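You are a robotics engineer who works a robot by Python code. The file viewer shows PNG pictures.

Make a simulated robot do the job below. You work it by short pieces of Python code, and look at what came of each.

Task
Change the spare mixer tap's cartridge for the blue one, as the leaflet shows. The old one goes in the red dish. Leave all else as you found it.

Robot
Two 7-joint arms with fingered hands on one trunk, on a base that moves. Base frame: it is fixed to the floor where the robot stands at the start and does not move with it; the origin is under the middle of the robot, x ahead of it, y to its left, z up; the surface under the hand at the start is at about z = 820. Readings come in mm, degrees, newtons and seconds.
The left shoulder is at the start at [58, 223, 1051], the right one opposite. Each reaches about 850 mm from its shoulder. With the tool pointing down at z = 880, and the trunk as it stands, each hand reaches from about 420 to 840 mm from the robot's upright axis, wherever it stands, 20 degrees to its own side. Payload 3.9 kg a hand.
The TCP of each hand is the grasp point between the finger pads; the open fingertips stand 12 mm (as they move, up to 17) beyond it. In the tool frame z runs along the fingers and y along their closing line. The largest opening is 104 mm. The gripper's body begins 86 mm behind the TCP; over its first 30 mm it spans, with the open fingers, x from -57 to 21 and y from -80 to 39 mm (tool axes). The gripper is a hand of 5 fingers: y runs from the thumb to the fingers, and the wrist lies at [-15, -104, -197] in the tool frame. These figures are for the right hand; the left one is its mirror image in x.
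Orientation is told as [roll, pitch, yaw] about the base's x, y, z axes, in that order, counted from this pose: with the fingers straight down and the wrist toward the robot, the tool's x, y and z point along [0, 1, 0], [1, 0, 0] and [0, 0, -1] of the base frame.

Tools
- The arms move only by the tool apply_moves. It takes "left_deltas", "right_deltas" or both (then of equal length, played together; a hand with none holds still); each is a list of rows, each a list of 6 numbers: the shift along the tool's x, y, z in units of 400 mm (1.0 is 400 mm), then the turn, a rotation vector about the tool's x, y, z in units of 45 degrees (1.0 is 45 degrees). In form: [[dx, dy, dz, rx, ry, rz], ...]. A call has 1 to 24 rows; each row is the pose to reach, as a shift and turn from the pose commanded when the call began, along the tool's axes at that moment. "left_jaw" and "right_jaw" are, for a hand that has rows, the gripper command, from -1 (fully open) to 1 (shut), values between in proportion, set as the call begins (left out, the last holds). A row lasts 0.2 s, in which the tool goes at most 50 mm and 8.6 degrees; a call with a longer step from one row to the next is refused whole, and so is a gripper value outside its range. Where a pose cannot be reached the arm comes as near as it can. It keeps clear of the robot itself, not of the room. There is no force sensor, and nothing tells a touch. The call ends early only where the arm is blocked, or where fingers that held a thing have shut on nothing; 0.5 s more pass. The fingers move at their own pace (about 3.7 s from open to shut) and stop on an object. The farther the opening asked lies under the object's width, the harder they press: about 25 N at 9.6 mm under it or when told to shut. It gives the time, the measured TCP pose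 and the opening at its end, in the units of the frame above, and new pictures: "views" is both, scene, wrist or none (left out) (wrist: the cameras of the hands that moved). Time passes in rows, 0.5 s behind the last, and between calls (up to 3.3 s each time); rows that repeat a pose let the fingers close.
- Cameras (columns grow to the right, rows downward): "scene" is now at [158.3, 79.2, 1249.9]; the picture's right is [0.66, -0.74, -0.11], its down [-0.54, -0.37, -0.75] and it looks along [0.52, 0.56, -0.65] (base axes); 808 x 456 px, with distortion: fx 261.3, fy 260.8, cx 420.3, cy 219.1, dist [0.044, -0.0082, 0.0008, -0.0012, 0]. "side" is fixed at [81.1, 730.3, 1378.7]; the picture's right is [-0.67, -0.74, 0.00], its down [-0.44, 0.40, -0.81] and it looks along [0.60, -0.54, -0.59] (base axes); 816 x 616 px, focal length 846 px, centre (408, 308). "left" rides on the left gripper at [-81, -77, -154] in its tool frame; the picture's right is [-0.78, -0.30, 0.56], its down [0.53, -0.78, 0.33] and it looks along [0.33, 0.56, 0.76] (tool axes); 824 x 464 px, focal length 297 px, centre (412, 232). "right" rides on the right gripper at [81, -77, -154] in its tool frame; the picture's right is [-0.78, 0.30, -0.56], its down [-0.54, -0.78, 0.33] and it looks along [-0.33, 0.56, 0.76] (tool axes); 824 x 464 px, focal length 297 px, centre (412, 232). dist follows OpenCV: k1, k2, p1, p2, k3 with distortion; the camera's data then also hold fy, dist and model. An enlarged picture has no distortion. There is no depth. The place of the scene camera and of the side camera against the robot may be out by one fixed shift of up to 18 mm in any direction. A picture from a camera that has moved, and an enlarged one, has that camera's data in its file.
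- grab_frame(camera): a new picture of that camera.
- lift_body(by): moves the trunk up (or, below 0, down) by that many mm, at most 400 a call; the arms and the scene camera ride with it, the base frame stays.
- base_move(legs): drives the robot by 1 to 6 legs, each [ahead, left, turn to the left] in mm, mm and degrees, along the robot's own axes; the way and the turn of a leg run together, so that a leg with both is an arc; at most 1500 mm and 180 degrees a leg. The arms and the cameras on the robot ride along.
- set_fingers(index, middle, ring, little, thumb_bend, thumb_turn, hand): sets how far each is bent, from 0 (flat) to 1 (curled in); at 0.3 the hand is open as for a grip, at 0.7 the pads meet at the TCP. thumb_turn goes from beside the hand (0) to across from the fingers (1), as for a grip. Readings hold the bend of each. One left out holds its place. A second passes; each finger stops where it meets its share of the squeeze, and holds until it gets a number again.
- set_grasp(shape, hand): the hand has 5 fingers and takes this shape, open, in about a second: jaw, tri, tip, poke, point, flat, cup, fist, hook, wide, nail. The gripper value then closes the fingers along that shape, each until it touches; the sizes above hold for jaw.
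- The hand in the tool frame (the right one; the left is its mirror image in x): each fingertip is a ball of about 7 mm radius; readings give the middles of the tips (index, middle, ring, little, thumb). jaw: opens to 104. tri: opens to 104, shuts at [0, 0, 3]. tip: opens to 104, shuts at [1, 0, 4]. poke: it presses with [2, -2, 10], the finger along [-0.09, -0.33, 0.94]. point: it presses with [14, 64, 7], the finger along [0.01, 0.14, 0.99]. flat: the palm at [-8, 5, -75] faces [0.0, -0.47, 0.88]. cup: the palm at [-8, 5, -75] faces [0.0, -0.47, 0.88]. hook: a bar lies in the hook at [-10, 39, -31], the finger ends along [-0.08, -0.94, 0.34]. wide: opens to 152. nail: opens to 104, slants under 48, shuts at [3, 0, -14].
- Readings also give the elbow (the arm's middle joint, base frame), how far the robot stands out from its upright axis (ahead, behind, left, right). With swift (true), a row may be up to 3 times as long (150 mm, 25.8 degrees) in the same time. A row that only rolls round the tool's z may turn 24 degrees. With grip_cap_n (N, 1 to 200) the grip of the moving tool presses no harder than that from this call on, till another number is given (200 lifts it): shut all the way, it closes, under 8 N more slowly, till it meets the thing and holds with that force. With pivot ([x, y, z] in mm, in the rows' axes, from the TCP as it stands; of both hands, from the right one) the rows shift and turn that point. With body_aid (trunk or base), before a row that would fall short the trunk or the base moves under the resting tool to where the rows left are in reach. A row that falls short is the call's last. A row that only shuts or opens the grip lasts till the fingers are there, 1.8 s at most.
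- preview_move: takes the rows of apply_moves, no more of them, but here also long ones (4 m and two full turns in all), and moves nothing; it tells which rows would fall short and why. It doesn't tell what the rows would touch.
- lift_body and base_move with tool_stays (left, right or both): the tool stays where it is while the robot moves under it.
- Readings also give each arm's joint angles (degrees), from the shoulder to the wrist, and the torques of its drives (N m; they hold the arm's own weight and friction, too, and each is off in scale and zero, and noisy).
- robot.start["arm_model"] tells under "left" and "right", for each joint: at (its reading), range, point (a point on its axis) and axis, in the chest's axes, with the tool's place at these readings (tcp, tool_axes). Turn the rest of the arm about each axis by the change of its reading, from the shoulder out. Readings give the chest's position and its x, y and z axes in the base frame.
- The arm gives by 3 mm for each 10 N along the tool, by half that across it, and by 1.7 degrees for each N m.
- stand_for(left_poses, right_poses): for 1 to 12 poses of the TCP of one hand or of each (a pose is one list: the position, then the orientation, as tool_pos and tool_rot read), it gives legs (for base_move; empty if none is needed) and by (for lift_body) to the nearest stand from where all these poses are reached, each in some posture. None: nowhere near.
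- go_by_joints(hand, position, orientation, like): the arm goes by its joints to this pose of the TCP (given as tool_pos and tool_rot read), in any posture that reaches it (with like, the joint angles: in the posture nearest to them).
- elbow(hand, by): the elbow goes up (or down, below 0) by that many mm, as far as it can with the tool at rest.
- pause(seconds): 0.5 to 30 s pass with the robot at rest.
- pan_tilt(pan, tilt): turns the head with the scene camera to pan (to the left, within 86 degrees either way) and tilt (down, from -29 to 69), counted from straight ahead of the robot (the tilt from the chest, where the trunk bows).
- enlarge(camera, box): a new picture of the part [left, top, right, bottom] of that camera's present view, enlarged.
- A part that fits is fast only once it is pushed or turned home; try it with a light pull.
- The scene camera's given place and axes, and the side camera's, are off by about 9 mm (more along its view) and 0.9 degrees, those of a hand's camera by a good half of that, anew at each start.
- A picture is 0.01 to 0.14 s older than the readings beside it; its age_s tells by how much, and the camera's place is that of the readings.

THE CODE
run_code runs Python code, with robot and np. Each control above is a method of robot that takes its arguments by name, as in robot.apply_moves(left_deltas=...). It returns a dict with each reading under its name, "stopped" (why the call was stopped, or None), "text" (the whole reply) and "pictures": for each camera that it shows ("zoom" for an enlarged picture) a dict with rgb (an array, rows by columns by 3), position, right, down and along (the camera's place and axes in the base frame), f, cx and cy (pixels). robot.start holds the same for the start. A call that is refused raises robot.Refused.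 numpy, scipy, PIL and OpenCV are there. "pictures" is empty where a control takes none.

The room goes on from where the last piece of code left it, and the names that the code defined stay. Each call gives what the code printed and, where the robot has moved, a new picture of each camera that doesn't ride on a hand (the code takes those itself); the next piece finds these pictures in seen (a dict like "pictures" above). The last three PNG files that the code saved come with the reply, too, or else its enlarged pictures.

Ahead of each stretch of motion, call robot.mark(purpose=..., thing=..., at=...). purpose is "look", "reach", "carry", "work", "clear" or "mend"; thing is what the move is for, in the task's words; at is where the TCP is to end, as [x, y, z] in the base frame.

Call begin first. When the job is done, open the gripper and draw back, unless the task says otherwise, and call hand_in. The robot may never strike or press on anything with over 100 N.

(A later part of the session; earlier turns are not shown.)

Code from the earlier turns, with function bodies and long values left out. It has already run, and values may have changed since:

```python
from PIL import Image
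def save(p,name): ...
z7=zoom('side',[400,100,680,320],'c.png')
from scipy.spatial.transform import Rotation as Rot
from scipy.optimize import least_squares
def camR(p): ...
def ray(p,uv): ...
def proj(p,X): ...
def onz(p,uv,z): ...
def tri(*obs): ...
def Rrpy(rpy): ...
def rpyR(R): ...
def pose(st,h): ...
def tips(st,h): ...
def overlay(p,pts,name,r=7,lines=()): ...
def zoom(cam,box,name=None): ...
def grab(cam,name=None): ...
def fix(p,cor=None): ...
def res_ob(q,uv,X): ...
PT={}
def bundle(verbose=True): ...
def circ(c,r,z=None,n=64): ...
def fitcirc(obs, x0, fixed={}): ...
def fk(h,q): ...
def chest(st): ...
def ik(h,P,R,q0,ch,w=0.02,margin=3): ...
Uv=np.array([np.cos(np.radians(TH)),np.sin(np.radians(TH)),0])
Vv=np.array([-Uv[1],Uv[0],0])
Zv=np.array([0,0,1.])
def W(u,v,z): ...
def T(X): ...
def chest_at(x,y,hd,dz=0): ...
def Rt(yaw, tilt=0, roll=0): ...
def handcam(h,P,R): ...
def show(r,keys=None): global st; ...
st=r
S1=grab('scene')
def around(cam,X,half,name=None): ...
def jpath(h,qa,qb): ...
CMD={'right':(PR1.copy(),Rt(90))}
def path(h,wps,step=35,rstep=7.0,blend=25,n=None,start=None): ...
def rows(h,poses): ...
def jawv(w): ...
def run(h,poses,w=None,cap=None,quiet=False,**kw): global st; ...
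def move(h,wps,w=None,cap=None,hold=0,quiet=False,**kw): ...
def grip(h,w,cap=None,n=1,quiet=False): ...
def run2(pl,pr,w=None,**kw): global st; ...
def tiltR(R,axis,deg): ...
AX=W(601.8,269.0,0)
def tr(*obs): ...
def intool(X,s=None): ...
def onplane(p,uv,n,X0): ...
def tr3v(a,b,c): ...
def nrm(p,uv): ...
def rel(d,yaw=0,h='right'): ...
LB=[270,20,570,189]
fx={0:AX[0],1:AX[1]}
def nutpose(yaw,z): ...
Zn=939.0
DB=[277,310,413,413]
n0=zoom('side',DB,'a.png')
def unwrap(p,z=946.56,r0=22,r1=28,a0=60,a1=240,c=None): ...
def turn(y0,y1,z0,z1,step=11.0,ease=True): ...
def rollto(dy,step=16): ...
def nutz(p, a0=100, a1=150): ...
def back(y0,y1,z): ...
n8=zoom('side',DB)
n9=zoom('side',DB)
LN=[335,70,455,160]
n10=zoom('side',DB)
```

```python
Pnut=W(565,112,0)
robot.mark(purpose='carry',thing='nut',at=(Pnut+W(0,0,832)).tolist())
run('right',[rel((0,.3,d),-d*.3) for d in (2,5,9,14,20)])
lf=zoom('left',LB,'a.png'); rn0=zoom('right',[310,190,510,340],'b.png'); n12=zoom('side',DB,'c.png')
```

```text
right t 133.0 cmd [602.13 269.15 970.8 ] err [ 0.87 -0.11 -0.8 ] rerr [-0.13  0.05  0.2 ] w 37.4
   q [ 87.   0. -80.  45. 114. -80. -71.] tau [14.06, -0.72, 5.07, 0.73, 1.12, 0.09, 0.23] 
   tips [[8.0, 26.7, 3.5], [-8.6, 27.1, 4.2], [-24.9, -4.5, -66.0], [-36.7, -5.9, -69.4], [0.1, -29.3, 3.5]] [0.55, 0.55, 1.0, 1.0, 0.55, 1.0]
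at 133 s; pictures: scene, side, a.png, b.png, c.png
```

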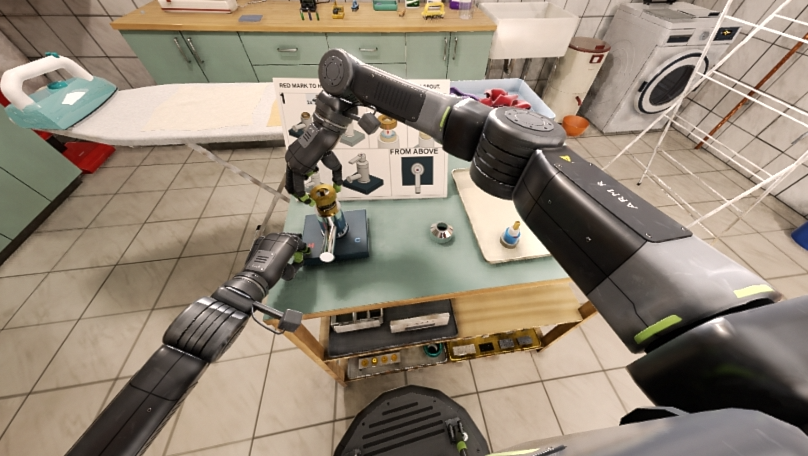

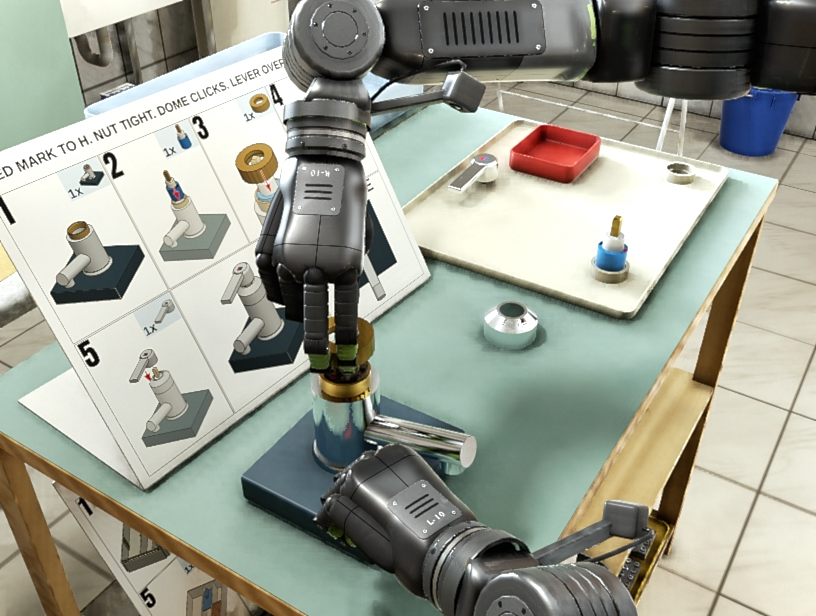

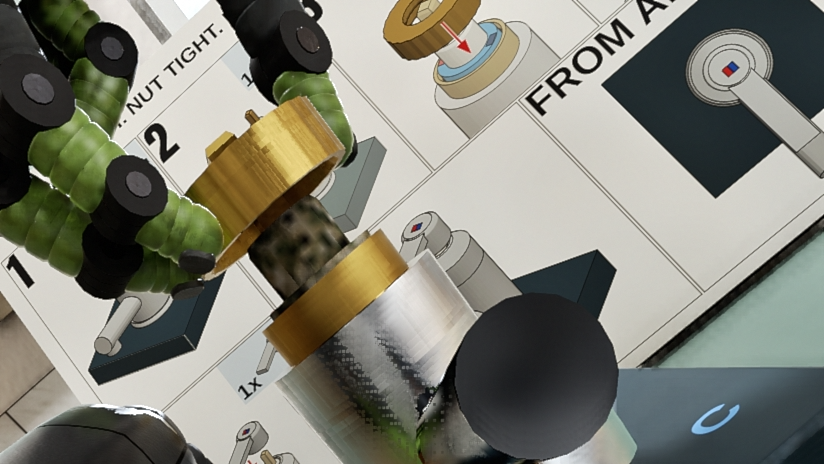

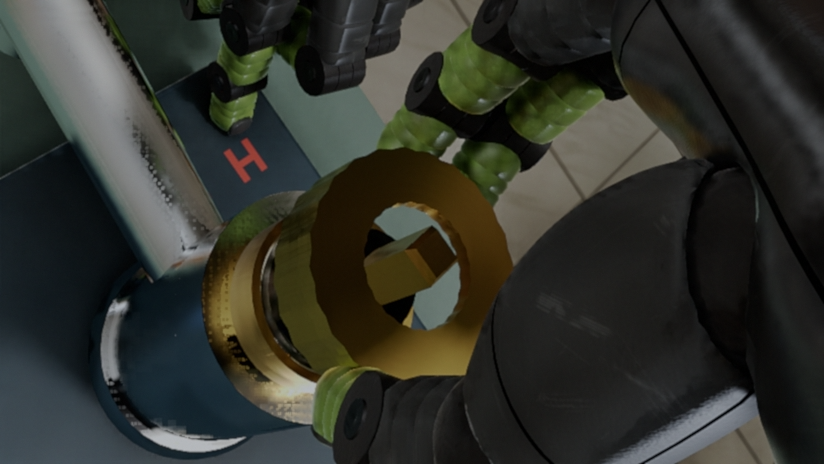

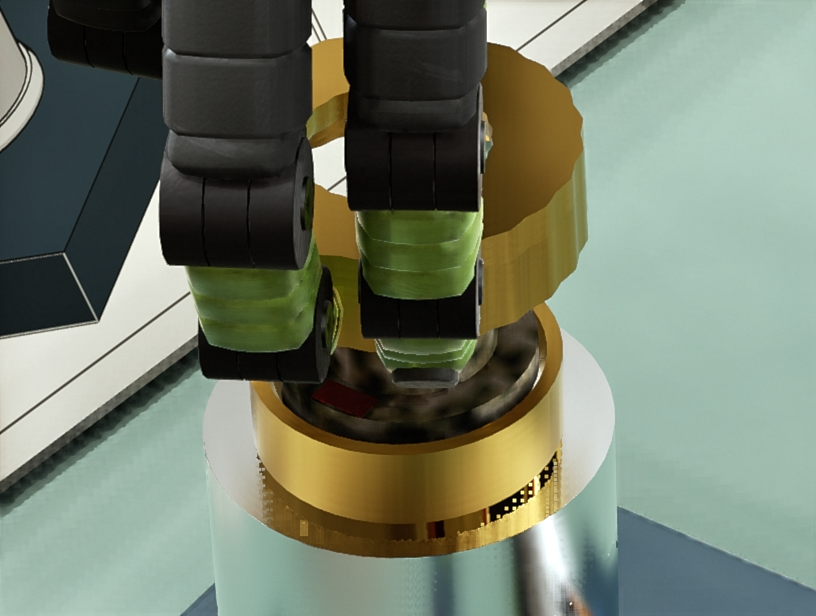

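```python
def fitcyl(obs,c0,tilt=True,verbose=True):
    # obs: (pic,[uv],h,r): circle of radius r at height h along the axis from c
    def nrm_(x): n=Zv+np.radians(x[3])*Uv+np.radians(x[4])*Vv; return n/np.linalg.norm(n)
    def f(x):
        n=nrm_(x); r=[np.linalg.norm(onplane(p,uv,n,x[:3]+h*n)-(x[:3]+h*n))-rad for p,uvs,h,rad in obs for uv in uvs]
        return r+list(x[3:]*(0.02 if tilt else 100))
    s=least_squares(f,np.r_[c0,0,0])
    if verbose: print('c',T(s.x[:3]),'lean u,v deg',s.x[3:],'res',np.round(s.fun[:-2],1))
    return s.x[:3],nrm_(s.x)
c,n=fitcyl([(rn0,[(310,240),(322,195),(355,160),(400,148),(445,160),(485,195),(510,250),(318,300),(345,345),(390,372)],0,25),(n12,[(490,42),(550,70),(583,120),(577,175),(530,218),(485,237),(335,256),(330,40)],0,25),(n12,[(585,250),(550,298),(490,330),(350,350)],-15.8,25)],AX+W(0,0,975))
print(intool(c),n@pose(st,'right')[1])
Pm,Rm=pose(st,'right'); nut_t=intool(c-15.8*n); nut_n=n@Rm
def level(R,n_t):
    n=R@n_t; a=np.cross(n,Zv); return Rot.from_rotvec(a).as_matrix()@R
Rn=level(Rt(85),nut_n); Pn=Pnut+W(0,0,819.8)-Rn@nut_t; print(T(Pn),rpyR(Rn),[T(Pn+Rn@np.array(t))[2] for t in st['right_fingertips']])
```

```text
c [602.73 268.   974.63] lean u,v deg [0.99 0.12] res [ 0.3  0.3 -0.1 -0.5 -0.4 -0.3 -0.5  0.2 -0.3 -1.9 -0.5 -0.1 -0.1  0.6  0.2 -0.4  0.2 -0.3 -0.2 -0.5 -1.  -0.4]
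[ 0.71 -0.83 -4.63] [-0.01 -0.01 -1.  ]
[565.85 112.73 830.98] [ -0.84   0.43 101.6 ] [np.float64(827.1614187723212), np.float64(826.7020674544613), np.float64(897.3670818666012), np.float64(900.9501642250401), np.float64(827.6944550037404)]
at 133 s; pictures: none, as the robot has not moved
```

```python
Pn=Pn+W(0,0,1.0)
ps=path('right',[rel((0,0,48),-8),(W(580,150,1005),Rt(92)),(Pn+W(0,0,70),Rn),(Pn+W(0,0,8),Rn)],step=32,blend=22)+[(Pn+W(0,0,3),Rn),(Pn,Rn)]
run('right',ps)
d15=around('side',Pn,68)
robot.mark(purpose='clear',thing='nut',at=(Pn+W(0,0,60)).tolist())
grip('right',62); nut_set=pose(st,'right')
rn1=zoom('right',[310,190,510,340],'b.png'); oc_d=zoom('side',DB,'c.png'); oc_l=zoom('left',[325,60,455,158],'a.png')
```

```text
right t 136.2 cmd [565.85 112.73 831.98] err [ 0.05 -1.04  0.32] rerr [0.03 0.04 0.1 ] w 36.3
   q [ 74.  36. -91.  88.  98. -47. -39.] tau [10.95, -0.04, 6.62, 0.94, 0.52, 0.52, 0.18] 
   tips [[8.0, 26.7, 3.5], [-9.0, 25.8, 3.3], [-24.9, -4.5, -66.0], [-36.7, -5.9, -69.4], [0.1, -29.3, 3.5]] [0.55, 0.55, 1.0, 1.0, 0.55, 1.0]
right t 137.7 cmd [565.85 112.73 831.98] err [-0.02 -0.92  0.62] rerr [0.03 0.04 0.1 ] w 63.0
   q [ 75.  36. -91.  88.  98. -47. -39.] tau [11.09, 0.28, 6.31, 0.96, 0.52, 0.43, 0.19] 
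   tips [[9.0, 37.1, 3.7], [-9.0, 38.2, 4.3], [-25.0, -6.0, -56.8], [-37.2, -9.0, -62.7], [-0.4, -39.0, 3.3]] [0.46, 0.46, 0.96, 0.97, 0.46, 1.0]
at 138 s; pictures: scene, side, b.png, c.png, a.png
```

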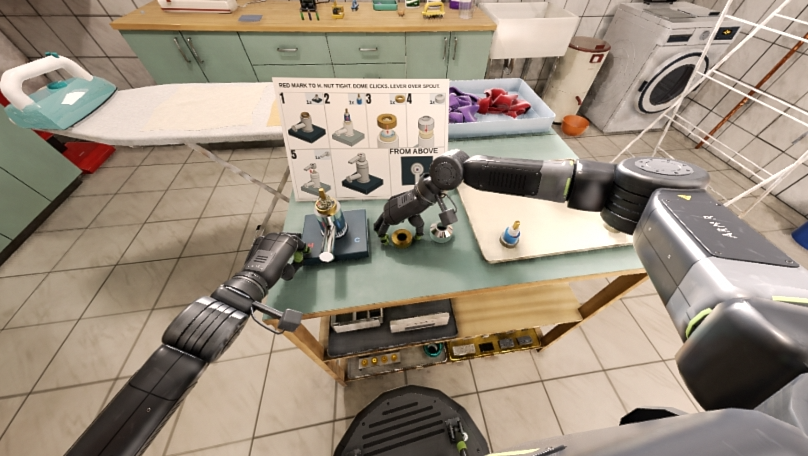

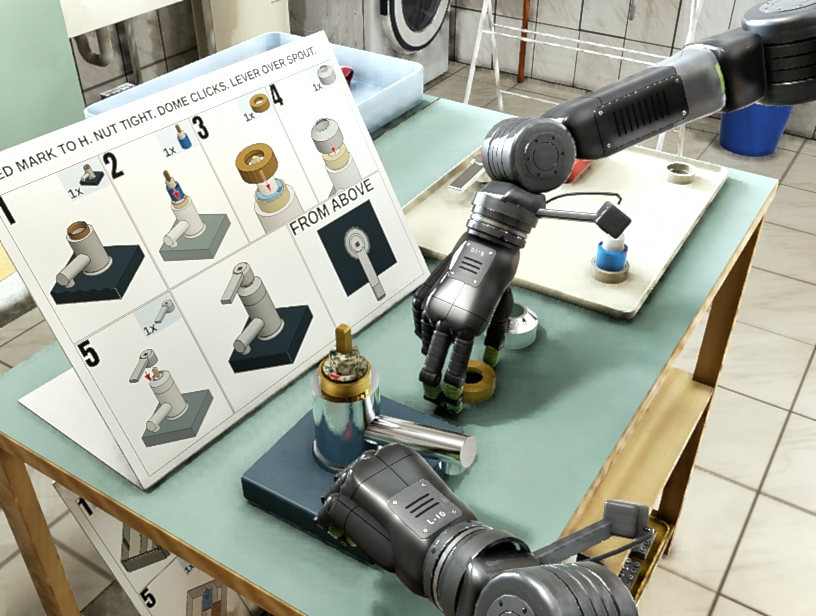

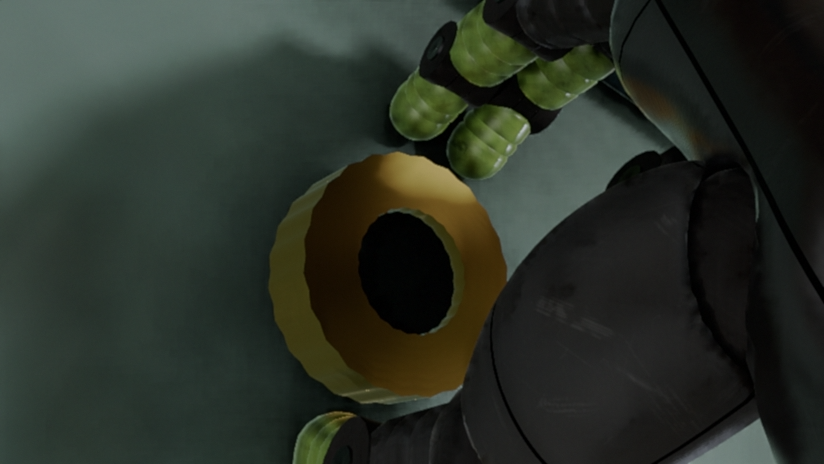

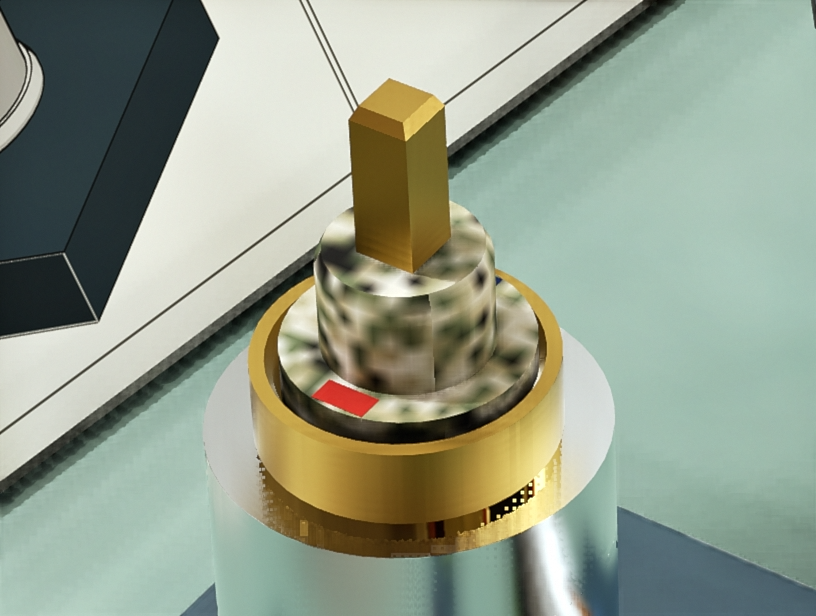

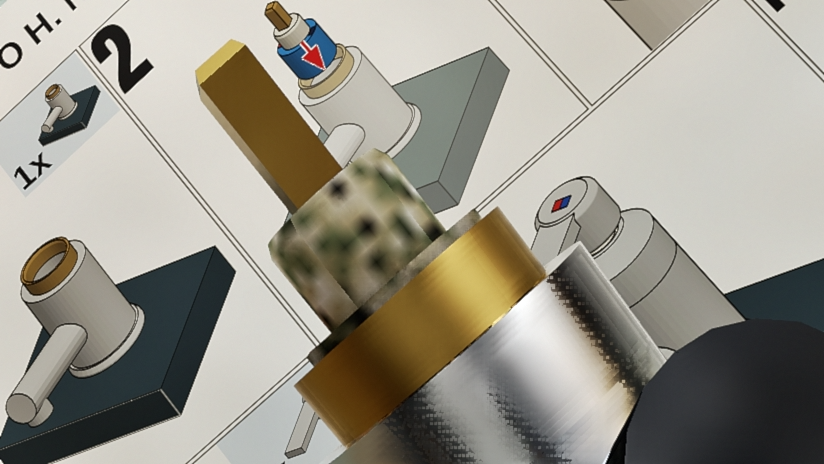

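```python
print('old top',fitcirc([(oc_d,[(277,340),(290,378),(330,408),(405,423),(470,411),(520,378),(538,335),(520,292)])],[496,428,942,17.5],fx))
print('collar',fitcirc([(oc_d,[(248,355),(270,408),(330,445),(405,455),(480,443),(545,400),(563,350),(540,298)])],[496,428,940,21],fx))
print('collar in',fitcirc([(oc_d,[(263,355),(283,402),(335,433),(405,444),(475,433),(530,396),(548,350)])],[496,428,940,19],fx))
print('red',[T(onz(fix(oc_d),uv,942))-T(AX) for uv in [(329,379),(379,400),(363,417),(312,397)]])
gc=np.array([0.2,0.3,3.8]); Rc=Rt(25); Gc=AX+W(0,0,951.5)-Rc@gc
robot.mark(purpose='reach',thing='old cartridge',at=Gc.tolist())
move('right',[rel((0,0,80),-8),(W(590,190,1015),Rt(42)),(Gc+W(0,0,55),Rc),(Gc,Rc)],w=None,step=32,blend=30)
grip('right',0,cap=20)
oc_meas=pose(st,'right'); roc0=zoom('right',[310,190,510,340])
robot.mark(purpose='work',thing='old cartridge',at=(Gc+W(0,0,55)).tolist())
run('right',[rel((0,0,d)) for d in (1.5,3.5,6,9)])
zoom('left',[325,60,455,158],'a.png'); zoom('side',DB,'c.png'); roc1=zoom('right',[310,190,510,340],'b.png')
```

```text
old top (array([499.87, 429.72, 942.18,  17.57]), array([-0.2, -0.4, -0.3,  0.1,  0.3,  0.2,  0.1,  0.2]))
collar (array([499.87, 429.72, 939.49,  21.14]), array([ 0.3, -0.2, -0.2, -0.2,  0.3,  0.2, -0.1, -0.1]))
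collar in (array([499.87, 429.72, 939.78,  19.19]), array([ 0.2, -0.1, -0.3, -0.1,  0.4,  0.1, -0.2]))
red [array([  3.93,  12.33, 942.  ]), array([ -4.24,  12.37, 942.  ]), array([ -4.45,  16.3 , 942.  ]), array([  3.68,  16.52, 942.  ])]
right t 140.8 cmd [601.61 268.69 955.3 ] err [-0.35  0.14 -1.6 ] rerr [ 0.   0.  -0.1] w 62.6
   q [ 93.  10. -97.  88.  58. -65.  65.] tau [11.9, -0.84, 6.48, -0.83, -0.92, 0.27, 0.2] 
   tips [[9.0, 37.1, 3.7], [-9.0, 38.2, 4.3], [-24.6, -7.5, -55.7], [-36.3, -7.9, -62.3], [-0.4, -39.0, 3.3]] [0.46, 0.46, 0.95, 0.96, 0.46, 1.0]
right t 143.3 cmd [601.61 268.69 955.3 ] err [ 0.12  0.31 -1.1 ] rerr [ 0.13 -0.05  0.  ] w 14.1
   q [ 93.  10. -97.  88.  58. -65.  65.] tau [11.66, -1.35, 6.41, 0.02, -0.36, 0.15, 0.2] 
   tips [[9.0, 11.4, 3.5], [-8.2, 11.6, 4.3], [-24.7, -6.9, -60.8], [-36.1, -6.6, -66.0], [-0.2, -18.3, 2.6]] [0.65, 0.66, 0.99, 1.0, 0.62, 1.0]
right t 144.4 cmd [601.61 268.69 964.3 ] err [ 0.89  0.81 -1.1 ] rerr [ 0.13 -0.05  0.  ] w 12.9
   q [ 94.  10. -96.  88.  59. -66.  65.] tau [12.34, -1.02, 6.98, -0.16, -0.26, 0.34, 0.21] 
   tips [[9.4, 11.4, 4.3], [-8.2, 11.6, 4.3], [-24.8, -3.5, -66.2], [-36.9, -4.7, -69.3], [-0.2, -18.3, 2.6]] [0.65, 0.66, 1.0, 1.0, 0.62, 1.0]
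at 144 s; pictures: scene, side, a.png, c.png, b.png
```

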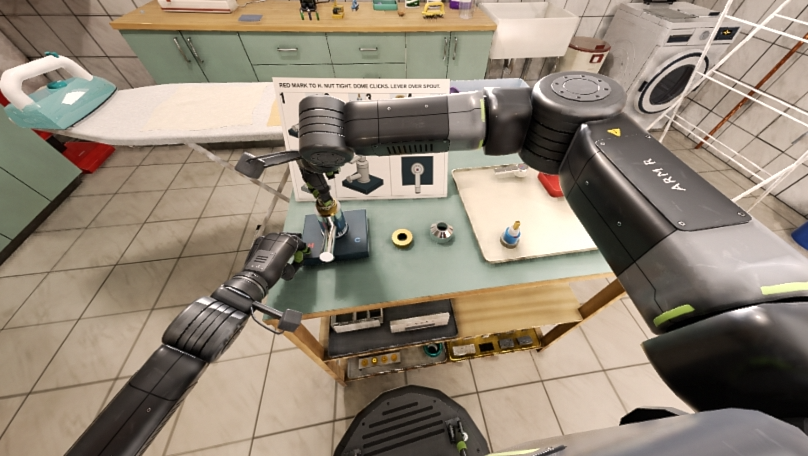

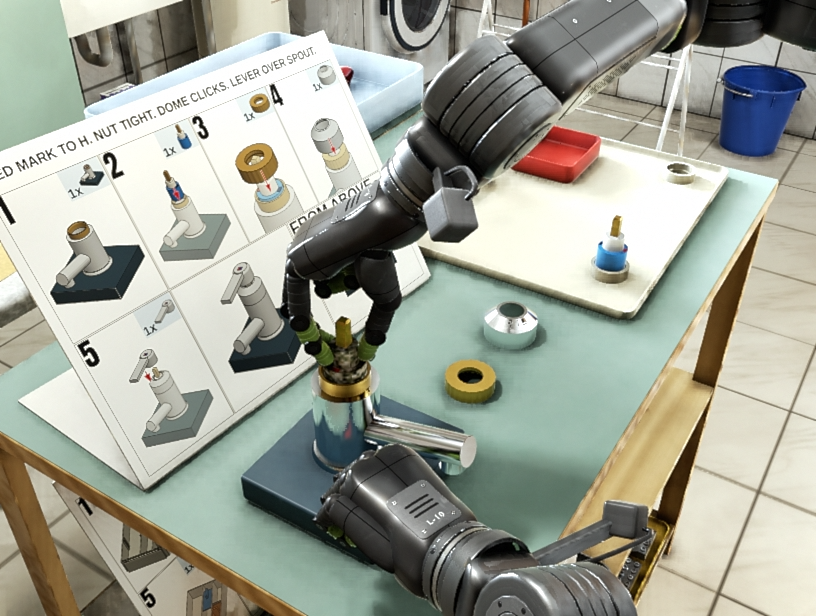

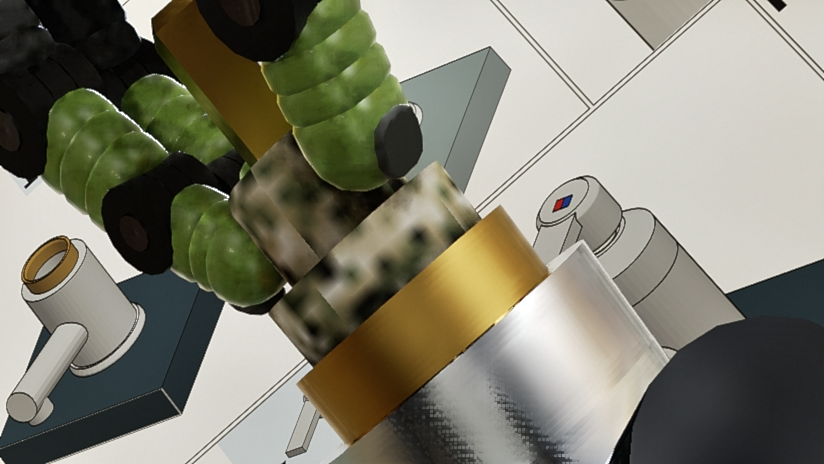

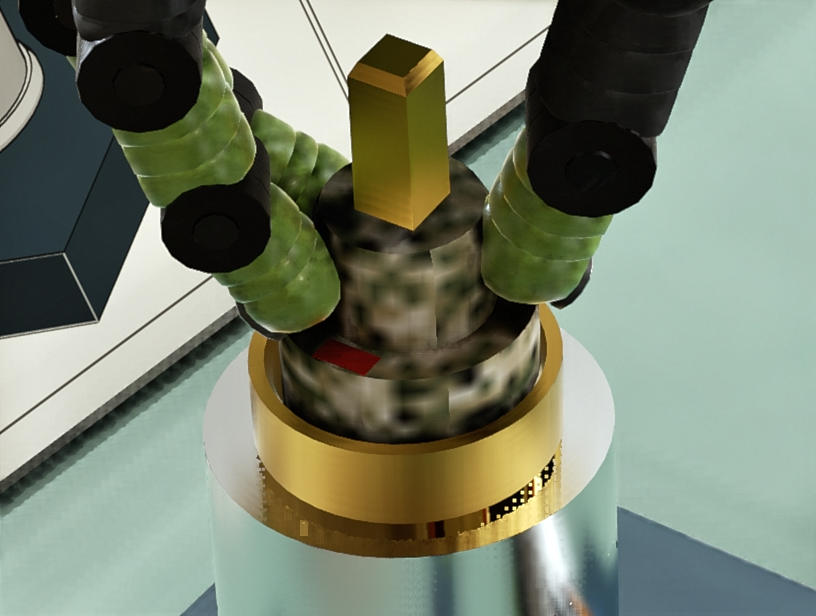

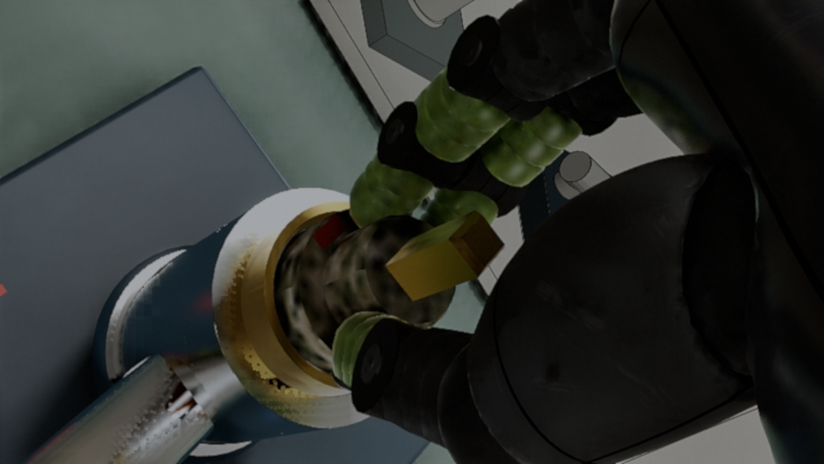

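```python
run('right',[rel((-.3,-.3,d)) for d in (4,11,20,29,38,45,49)])
zoom('left',[290,20,470,150],'a.png'); bore_d=zoom('side',[262,270,422,400],'c.png')
sd=around('scene',W(690,-385,845),60,'b.png')
print([T(onz(fix(z7),uv,854)) for uv in [(500,188),(327,137),(418,68),(578,102)]])
```

```text
right t 146.4 cmd [ 601.31  268.39 1013.3 ] err [-0.13  0.88  0.1 ] rerr [ 0.18  0.08 -0.  ] w 12.9
   q [ 98.  10. -93.  88.  64. -68.  62.] tau [12.5, -0.34, 6.76, -0.97, -0.83, 0.23, 0.23] 
   tips [[9.1, 12.0, 3.0], [-9.4, 12.3, 3.5], [-24.8, -3.5, -66.2], [-36.9, -4.7, -69.3], [0.2, -16.7, 2.9]] [0.65, 0.66, 1.0, 1.0, 0.62, 1.0]
[array([ 646.01, -335.02,  854.  ]), array([ 744.47, -343.23,  854.  ]), array([ 740.67, -447.95,  854.  ]), array([ 650.4 , -451.52,  854.  ])]
at 146 s; pictures: scene, side, a.png, c.png, b.png
```

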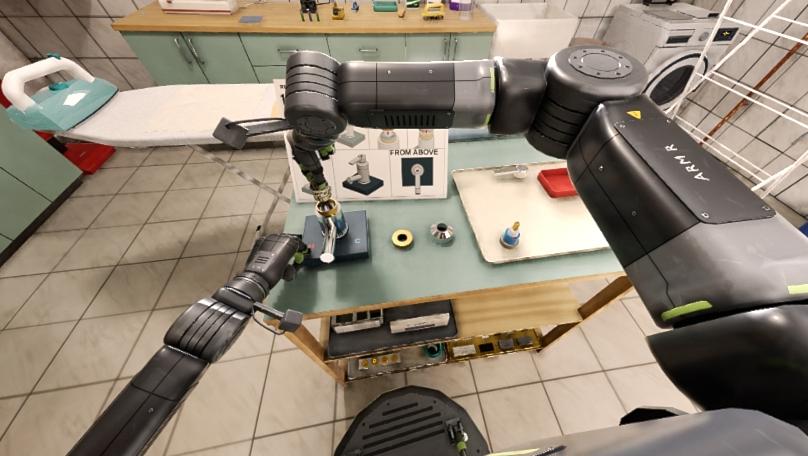

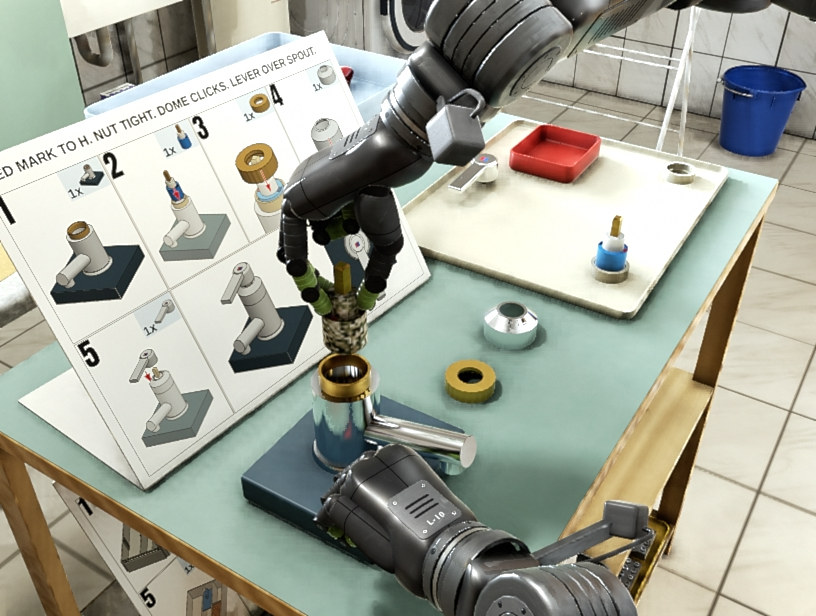

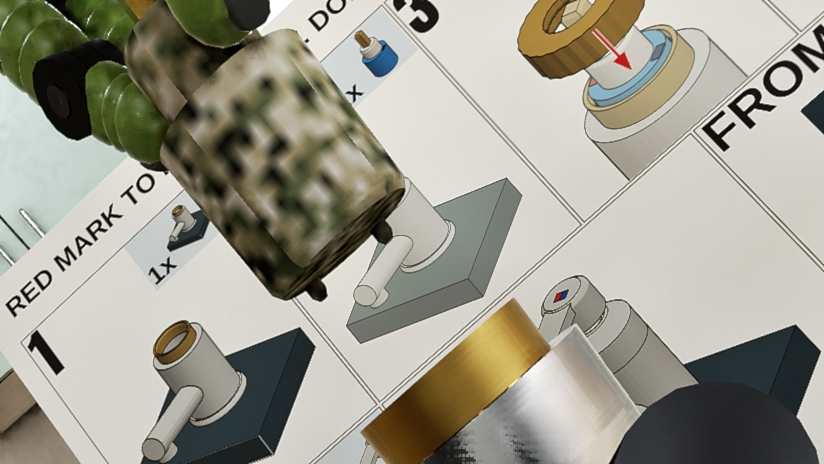

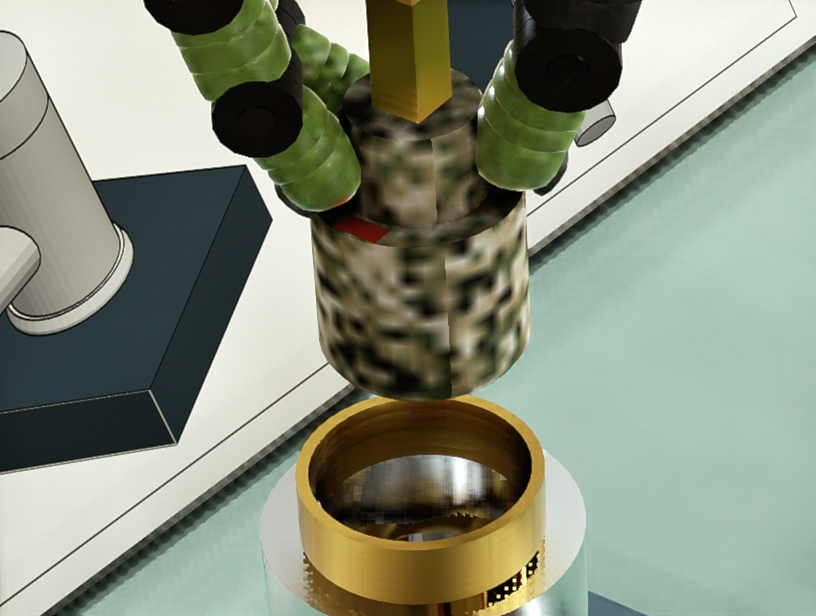

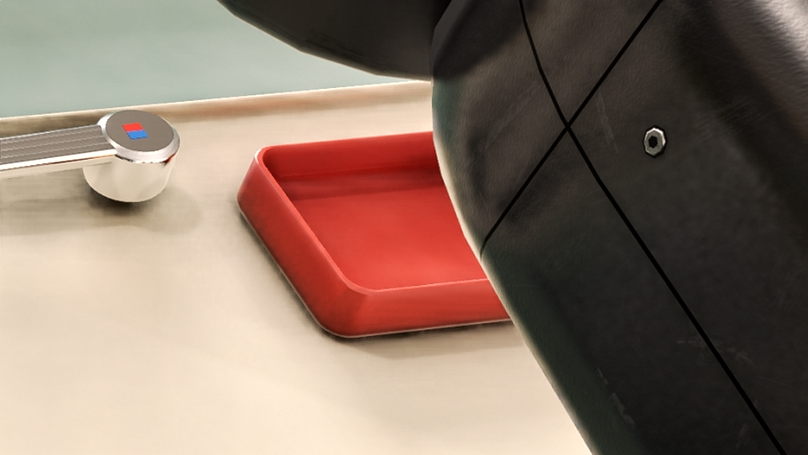

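```python
pin_l=zoom('left',[340,48,410,95],'a.png')
print(pin_l['rgb'].shape)
for uv in [(263,148),(365,291)]: print(T(onz(fix(sd),uv,854)))
tr((sd,(365,291)),(z7,(500,188))); tr((sd,(345,336)),(z7,(492,234)))
print([T(onz(fix(S1),uv,854)) for uv in [(541,169),(574,167),(592,186),(554,190)]])
```

```text
(464, 824, 3)
[ 743.04 -338.49  854.  ]
[ 648.05 -337.84  854.  ]
[ 647.51 -337.75  853.32] [0.9, 0.9]
[ 650.16 -343.29  824.03] [0.1, 0.1]
[array([ 744.11, -337.93,  854.  ]), array([ 738.6 , -443.36,  854.  ]), array([ 651.32, -447.36,  854.  ]), array([ 651.51, -331.06,  854.  ])]
at 146 s; pictures: a.png
```

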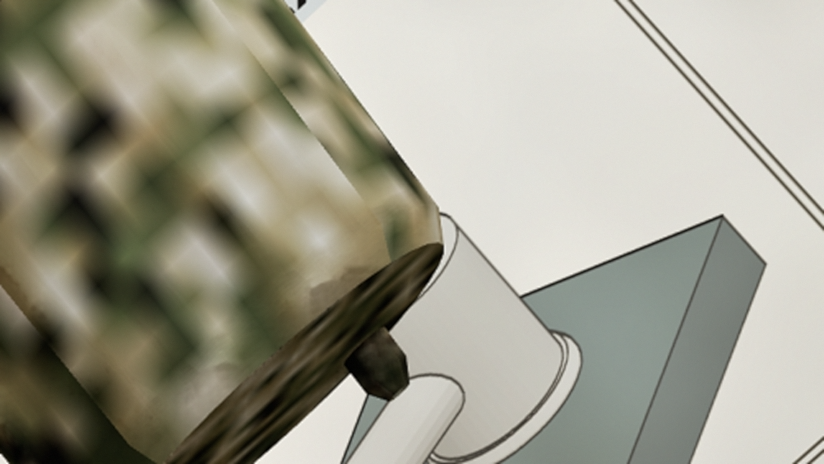

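```python
az=np.radians(155); fr=np.cos(az)*Uv+np.sin(az)*Vv
Rdish=tiltR(Rt(0),np.cross(Zv,fr),10); Pdish=W(695,-392,874.5)+fr*8
print(T(-Rdish[:,2]))
robot.mark(purpose='carry',thing='old cartridge',at=Pdish.tolist())
ps=path('right',[(W(615,-60,1020),Rt(12)),(Pdish+W(-5,15,85),Rdish),(Pdish+W(0,0,8),Rdish)],step=42,blend=70)+[(Pdish+W(0,0,3),Rdish),(Pdish,Rdish)]
print(len(ps),robot.preview_move(right_deltas=rows('right',ps))['text'])
run('right',ps)
dd0=around('side',Pdish-W(0,0,15),60,'a.png'); zoom('right',[280,180,520,360],'b.png'); bore2=zoom('side',DB,'c.png')
```

```text
[-0.16  0.07  0.98]
21 every row is in reach
right fingertips at the last pose, as now bent (base frame): [[780.0, -164.0, 872.0], [785.0, -181.0, 873.0], [762.0, -199.0, 941.0], [764.0, -211.0, 945.0], [753.0, -180.0, 869.0]]
right t 151.1 cmd [ 687.75 -388.62  874.5 ] err [-0.56 -2.19  0.4 ] rerr [-0.04 -0.05  0.06] w 12.7
   q [ 81.  69. -99.  63.  93. -25.  -3.] tau [7.56, 3.11, 4.99, -0.96, -0.06, 0.57, 0.23] 
   tips [[7.9, 12.9, 4.1], [-9.3, 11.0, 4.1], [-24.8, -3.5, -66.2], [-36.9, -4.7, -69.3], [0.2, -16.7, 2.9]] [0.65, 0.66, 1.0, 1.0, 0.62, 1.0]
at 151 s; pictures: scene, side, a.png, b.png, c.png
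```

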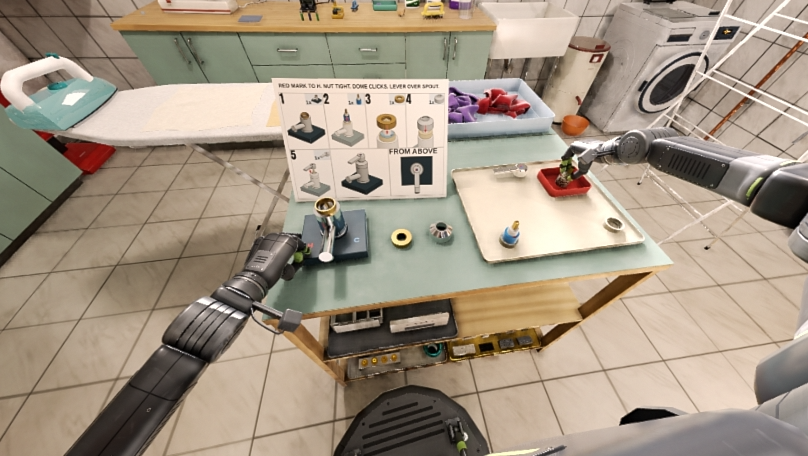

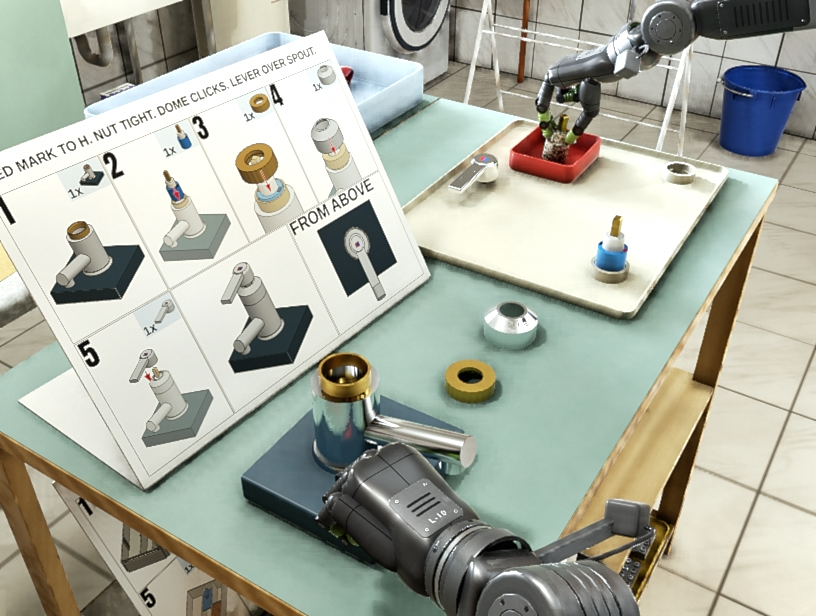

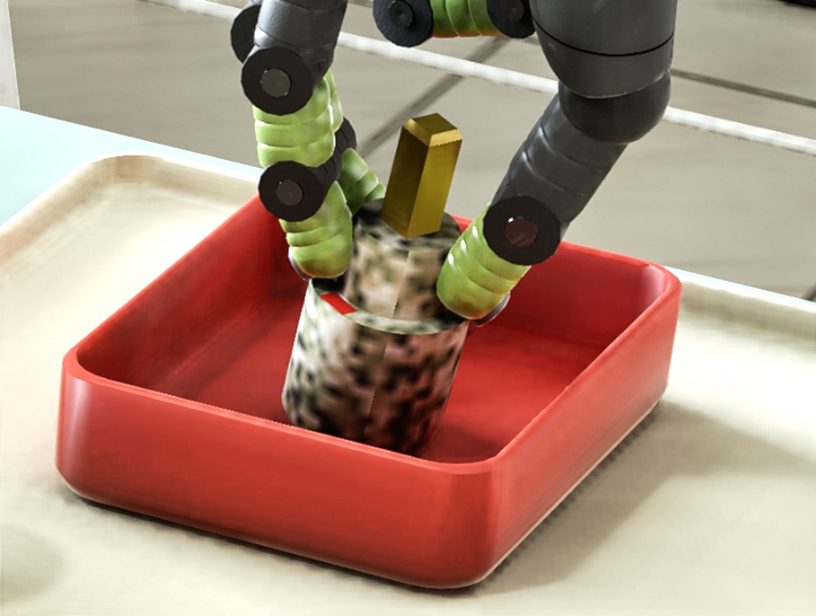

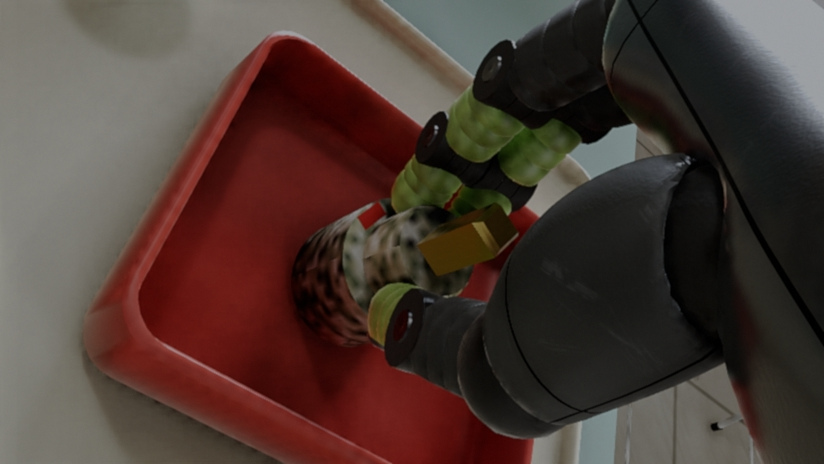

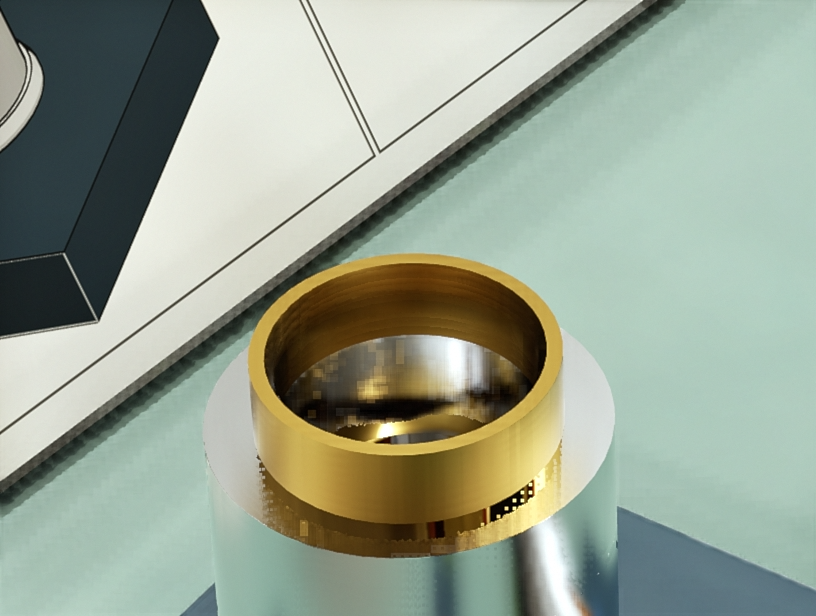

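```python
robot.mark(purpose='clear',thing='old cartridge',at=(Pdish+W(0,0,70)).tolist())
grip('right',46,quiet=True)
dd1=around('side',Pdish-W(0,0,15),60)
CARc=W(*T(PT['stem'])[:2],0); print(T(CARc))
Rk=Rt(115); Gk=CARc+W(0,0,869.8)-Rk@gc
ps=path('right',[(Pdish+W(-10,5,70),Rt(10)),(Gk+W(20,-30,85),Rt(105)),(Gk+W(0,0,42),Rk)],step=35,rstep=8,blend=30)
txt=robot.preview_move(right_deltas=rows('right',ps+[(Gk,Rk)]))['text']; print(len(ps),txt)
if 'every row' in txt:
    robot.mark(purpose='reach',thing='blue cartridge',at=Gk.tolist())
    run('right',ps)
    k_r=zoom('right',[310,210,490,350],'a.png'); k_d=around('side',Gk+W(0,0,15),68); overlay(fix(k_d),tips(st,'right'),'b.png'); k_s=around('scene',Gk+W(0,0,15),60); overlay(fix(k_s),tips(st,'right'),'c.png')
```

```text
right t 153.4 cmd [ 687.75 -388.62  874.5 ] err [ 0.14 -1.25 -1.3 ] rerr [-0.04  0.05  0.06] w 46.1
[ 520.64 -152.21    0.  ]
17 every row is in reach
right fingertips at the last pose, as now bent (base frame): [[517.0, 20.0, 870.0], [530.0, 31.0, 870.0], [566.0, 14.0, 929.0], [576.0, 20.0, 935.0], [563.0, -20.0, 871.0]]
right t 157.2 cmd [ 520.94 -152.4   915.6 ] err [ 0.69  0.13 -0.3 ] rerr [ 0.   0.  -0.1] w 46.1
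   q [ 80.  63. -85.  83. 122. -86. -95.] tau [8.66, 2.57, 6.06, -0.04, 1.14, -0.06, 0.18] 
   tips [[7.9, 30.3, 4.2], [-9.2, 29.5, 3.9], [-25.1, -6.9, -55.4], [-35.5, -9.7, -61.0], [0.0, -30.9, 3.4]] [0.52, 0.52, 0.95, 0.96, 0.52, 1.0]
at 157 s; pictures: scene, side, a.png, b.png, c.png
```

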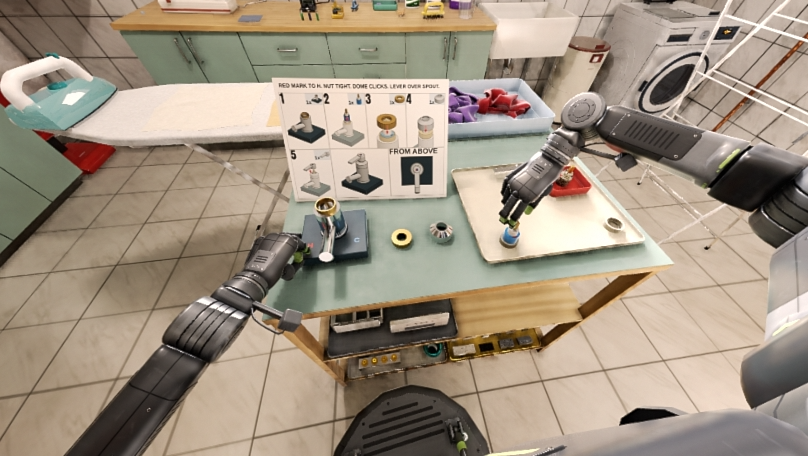

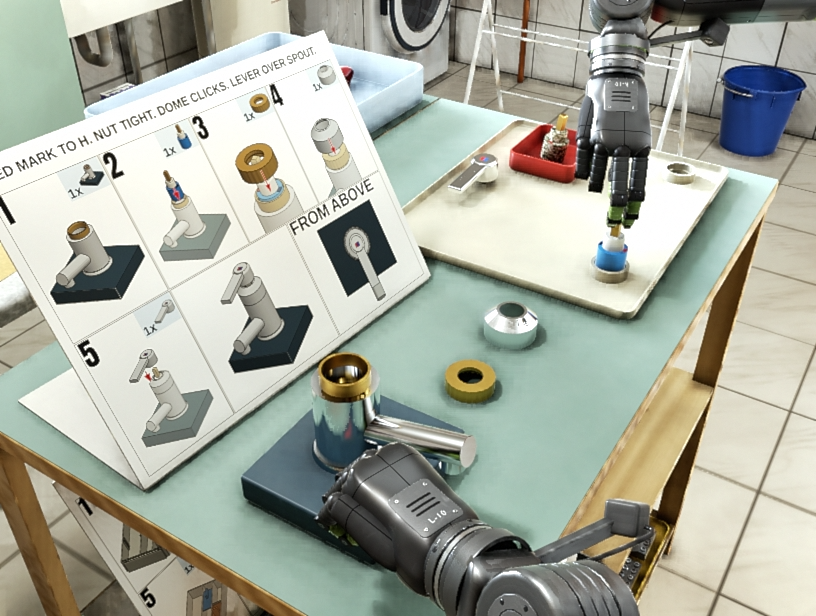

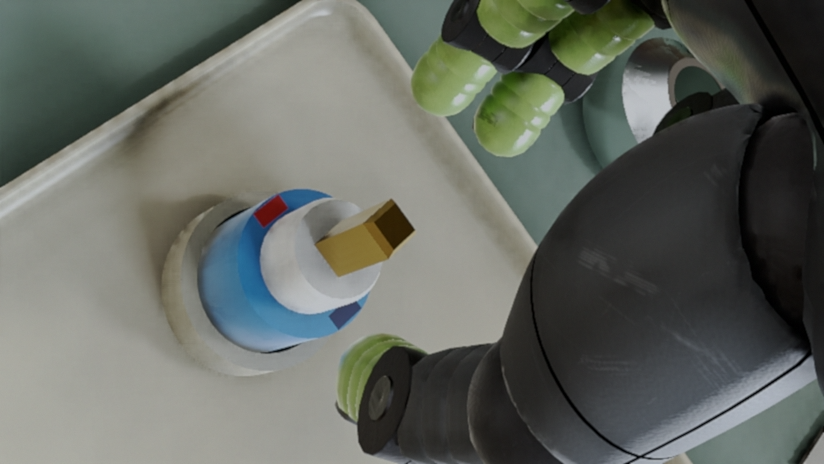

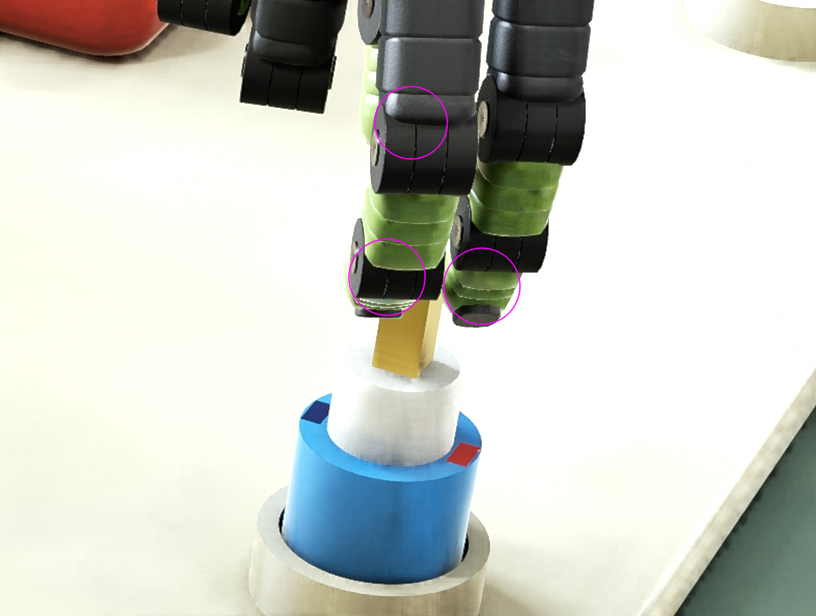

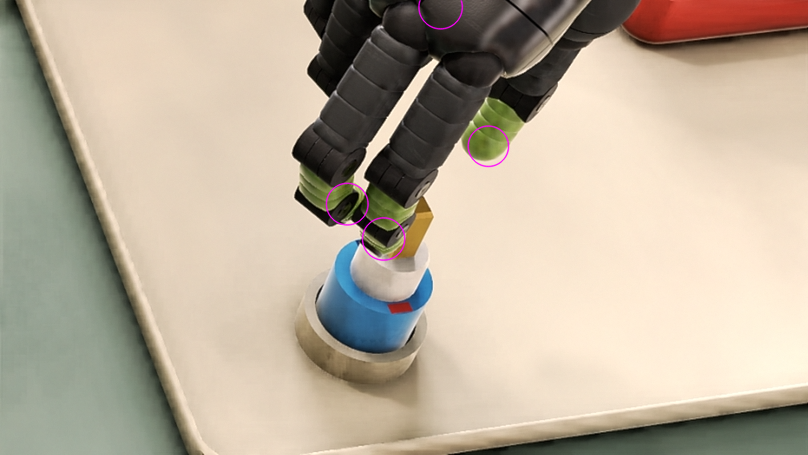

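```python
rd=tr((k_r,(270,211)),(k_d,(464,454)),(k_s,(400,308))); nv=tr((k_r,(345,314)),(k_d,(317,412)))
for p,a,b in ((k_r,(270,211),(345,314)),(k_d,(464,454),(317,412))):
    d=T(onz(fix(p),a,rd[2])-onz(fix(p),b,rd[2])); print(np.degrees(np.arctan2(d[1],d[0])),np.hypot(*d[:2]))
cc=(rd+nv)/2; print(T(cc), T(onz(fix(k_r),(397,222),cc[2]+39.4)))
Gk=cc+W(0,0,9.0)-Rk@gc-W(.6,0,0)
move('right',[(Gk,Rk)],step=16,w=38)
grip('right',0,cap=20)
robot.mark(purpose='carry',thing='blue cartridge',at=Gc.tolist())
k1=zoom('right',[310,190,510,340],'a.png')
Ghov=Gc+W(0,0,45)
ps=[rel((0,0,d)) for d in (3,9,20,38)]
ps+=path('right',[rel((5,15,95),-6),(W(590,180,1025),Rt(32)),(Ghov+W(0,0,15),Rc),(Ghov,Rc)],start=ps[-1],step=38,rstep=7.5,blend=35)
run('right',ps)
k_l=zoom('left',[290,20,470,150],'b.png'); k_d=zoom('side',[262,270,422,400],'c.png'); k_r=zoom('right',[310,190,510,340],'a.png')
```

```text
[ 505.34 -151.87  861.43] [1.0, 0.5, 0.7]
[ 535.07 -151.94  860.88] [0.6, 0.6]
179.5524005440846 29.949091958196004
-179.84952154999624 29.80878183771322
[ 520.21 -151.9   861.16] [ 519.04 -150.81  900.56]
right t 158.6 cmd [ 519.92 -152.09  873.96] err [-0.11 -0.37 -1.56] rerr [ 0.09  0.04 -0.2 ] w 37.8
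   q [ 77.  62. -88.  82. 122. -82. -99.] tau [8.45, 3.08, 6.11, -0.15, 1.12, -0.18, 0.16] 
   tips [[7.3, 25.9, 4.0], [-9.5, 26.0, 4.1], [-23.9, -6.9, -56.5], [-37.7, -8.0, -62.1], [0.1, -27.2, 2.7]] [0.55, 0.55, 0.95, 0.96, 0.57, 1.0]
right t 160.3 cmd [ 519.92 -152.09  873.96] err [-0.23 -0.43 -1.76] rerr [ 0.09  0.04 -0.2 ] w 18.3
   q [ 77.  62. -88.  82. 122. -82. -99.] tau [8.73, 2.23, 6.07, 0.01, 1.12, -0.13, 0.19] 
   tips [[9.3, 16.4, 3.7], [-8.8, 15.4, 3.1], [-25.3, -7.4, -60.2], [-35.9, -8.1, -66.8], [-0.2, -15.3, 1.9]] [0.63, 0.65, 0.98, 1.0, 0.63, 1.0]
right t 165.4 cmd [ 601.61  268.69 1000.3 ] err [0.07 0.85 0.  ] rerr [-0.26  0.32  0.1 ] w 16.2
   q [100.  10. -97.  87.  66. -66.  64.] tau [12.09, 0.64, 6.64, -1.24, -0.91, 0.29, 0.2] 
   tips [[8.2, 16.3, 4.0], [-9.2, 13.4, 4.6], [-24.1, -3.6, -64.9], [-37.3, -5.0, -69.7], [-0.1, -14.8, 3.1]] [0.63, 0.65, 1.0, 1.0, 0.64, 1.0]
at 165 s; pictures: scene, side, b.png, c.png, a.png
```

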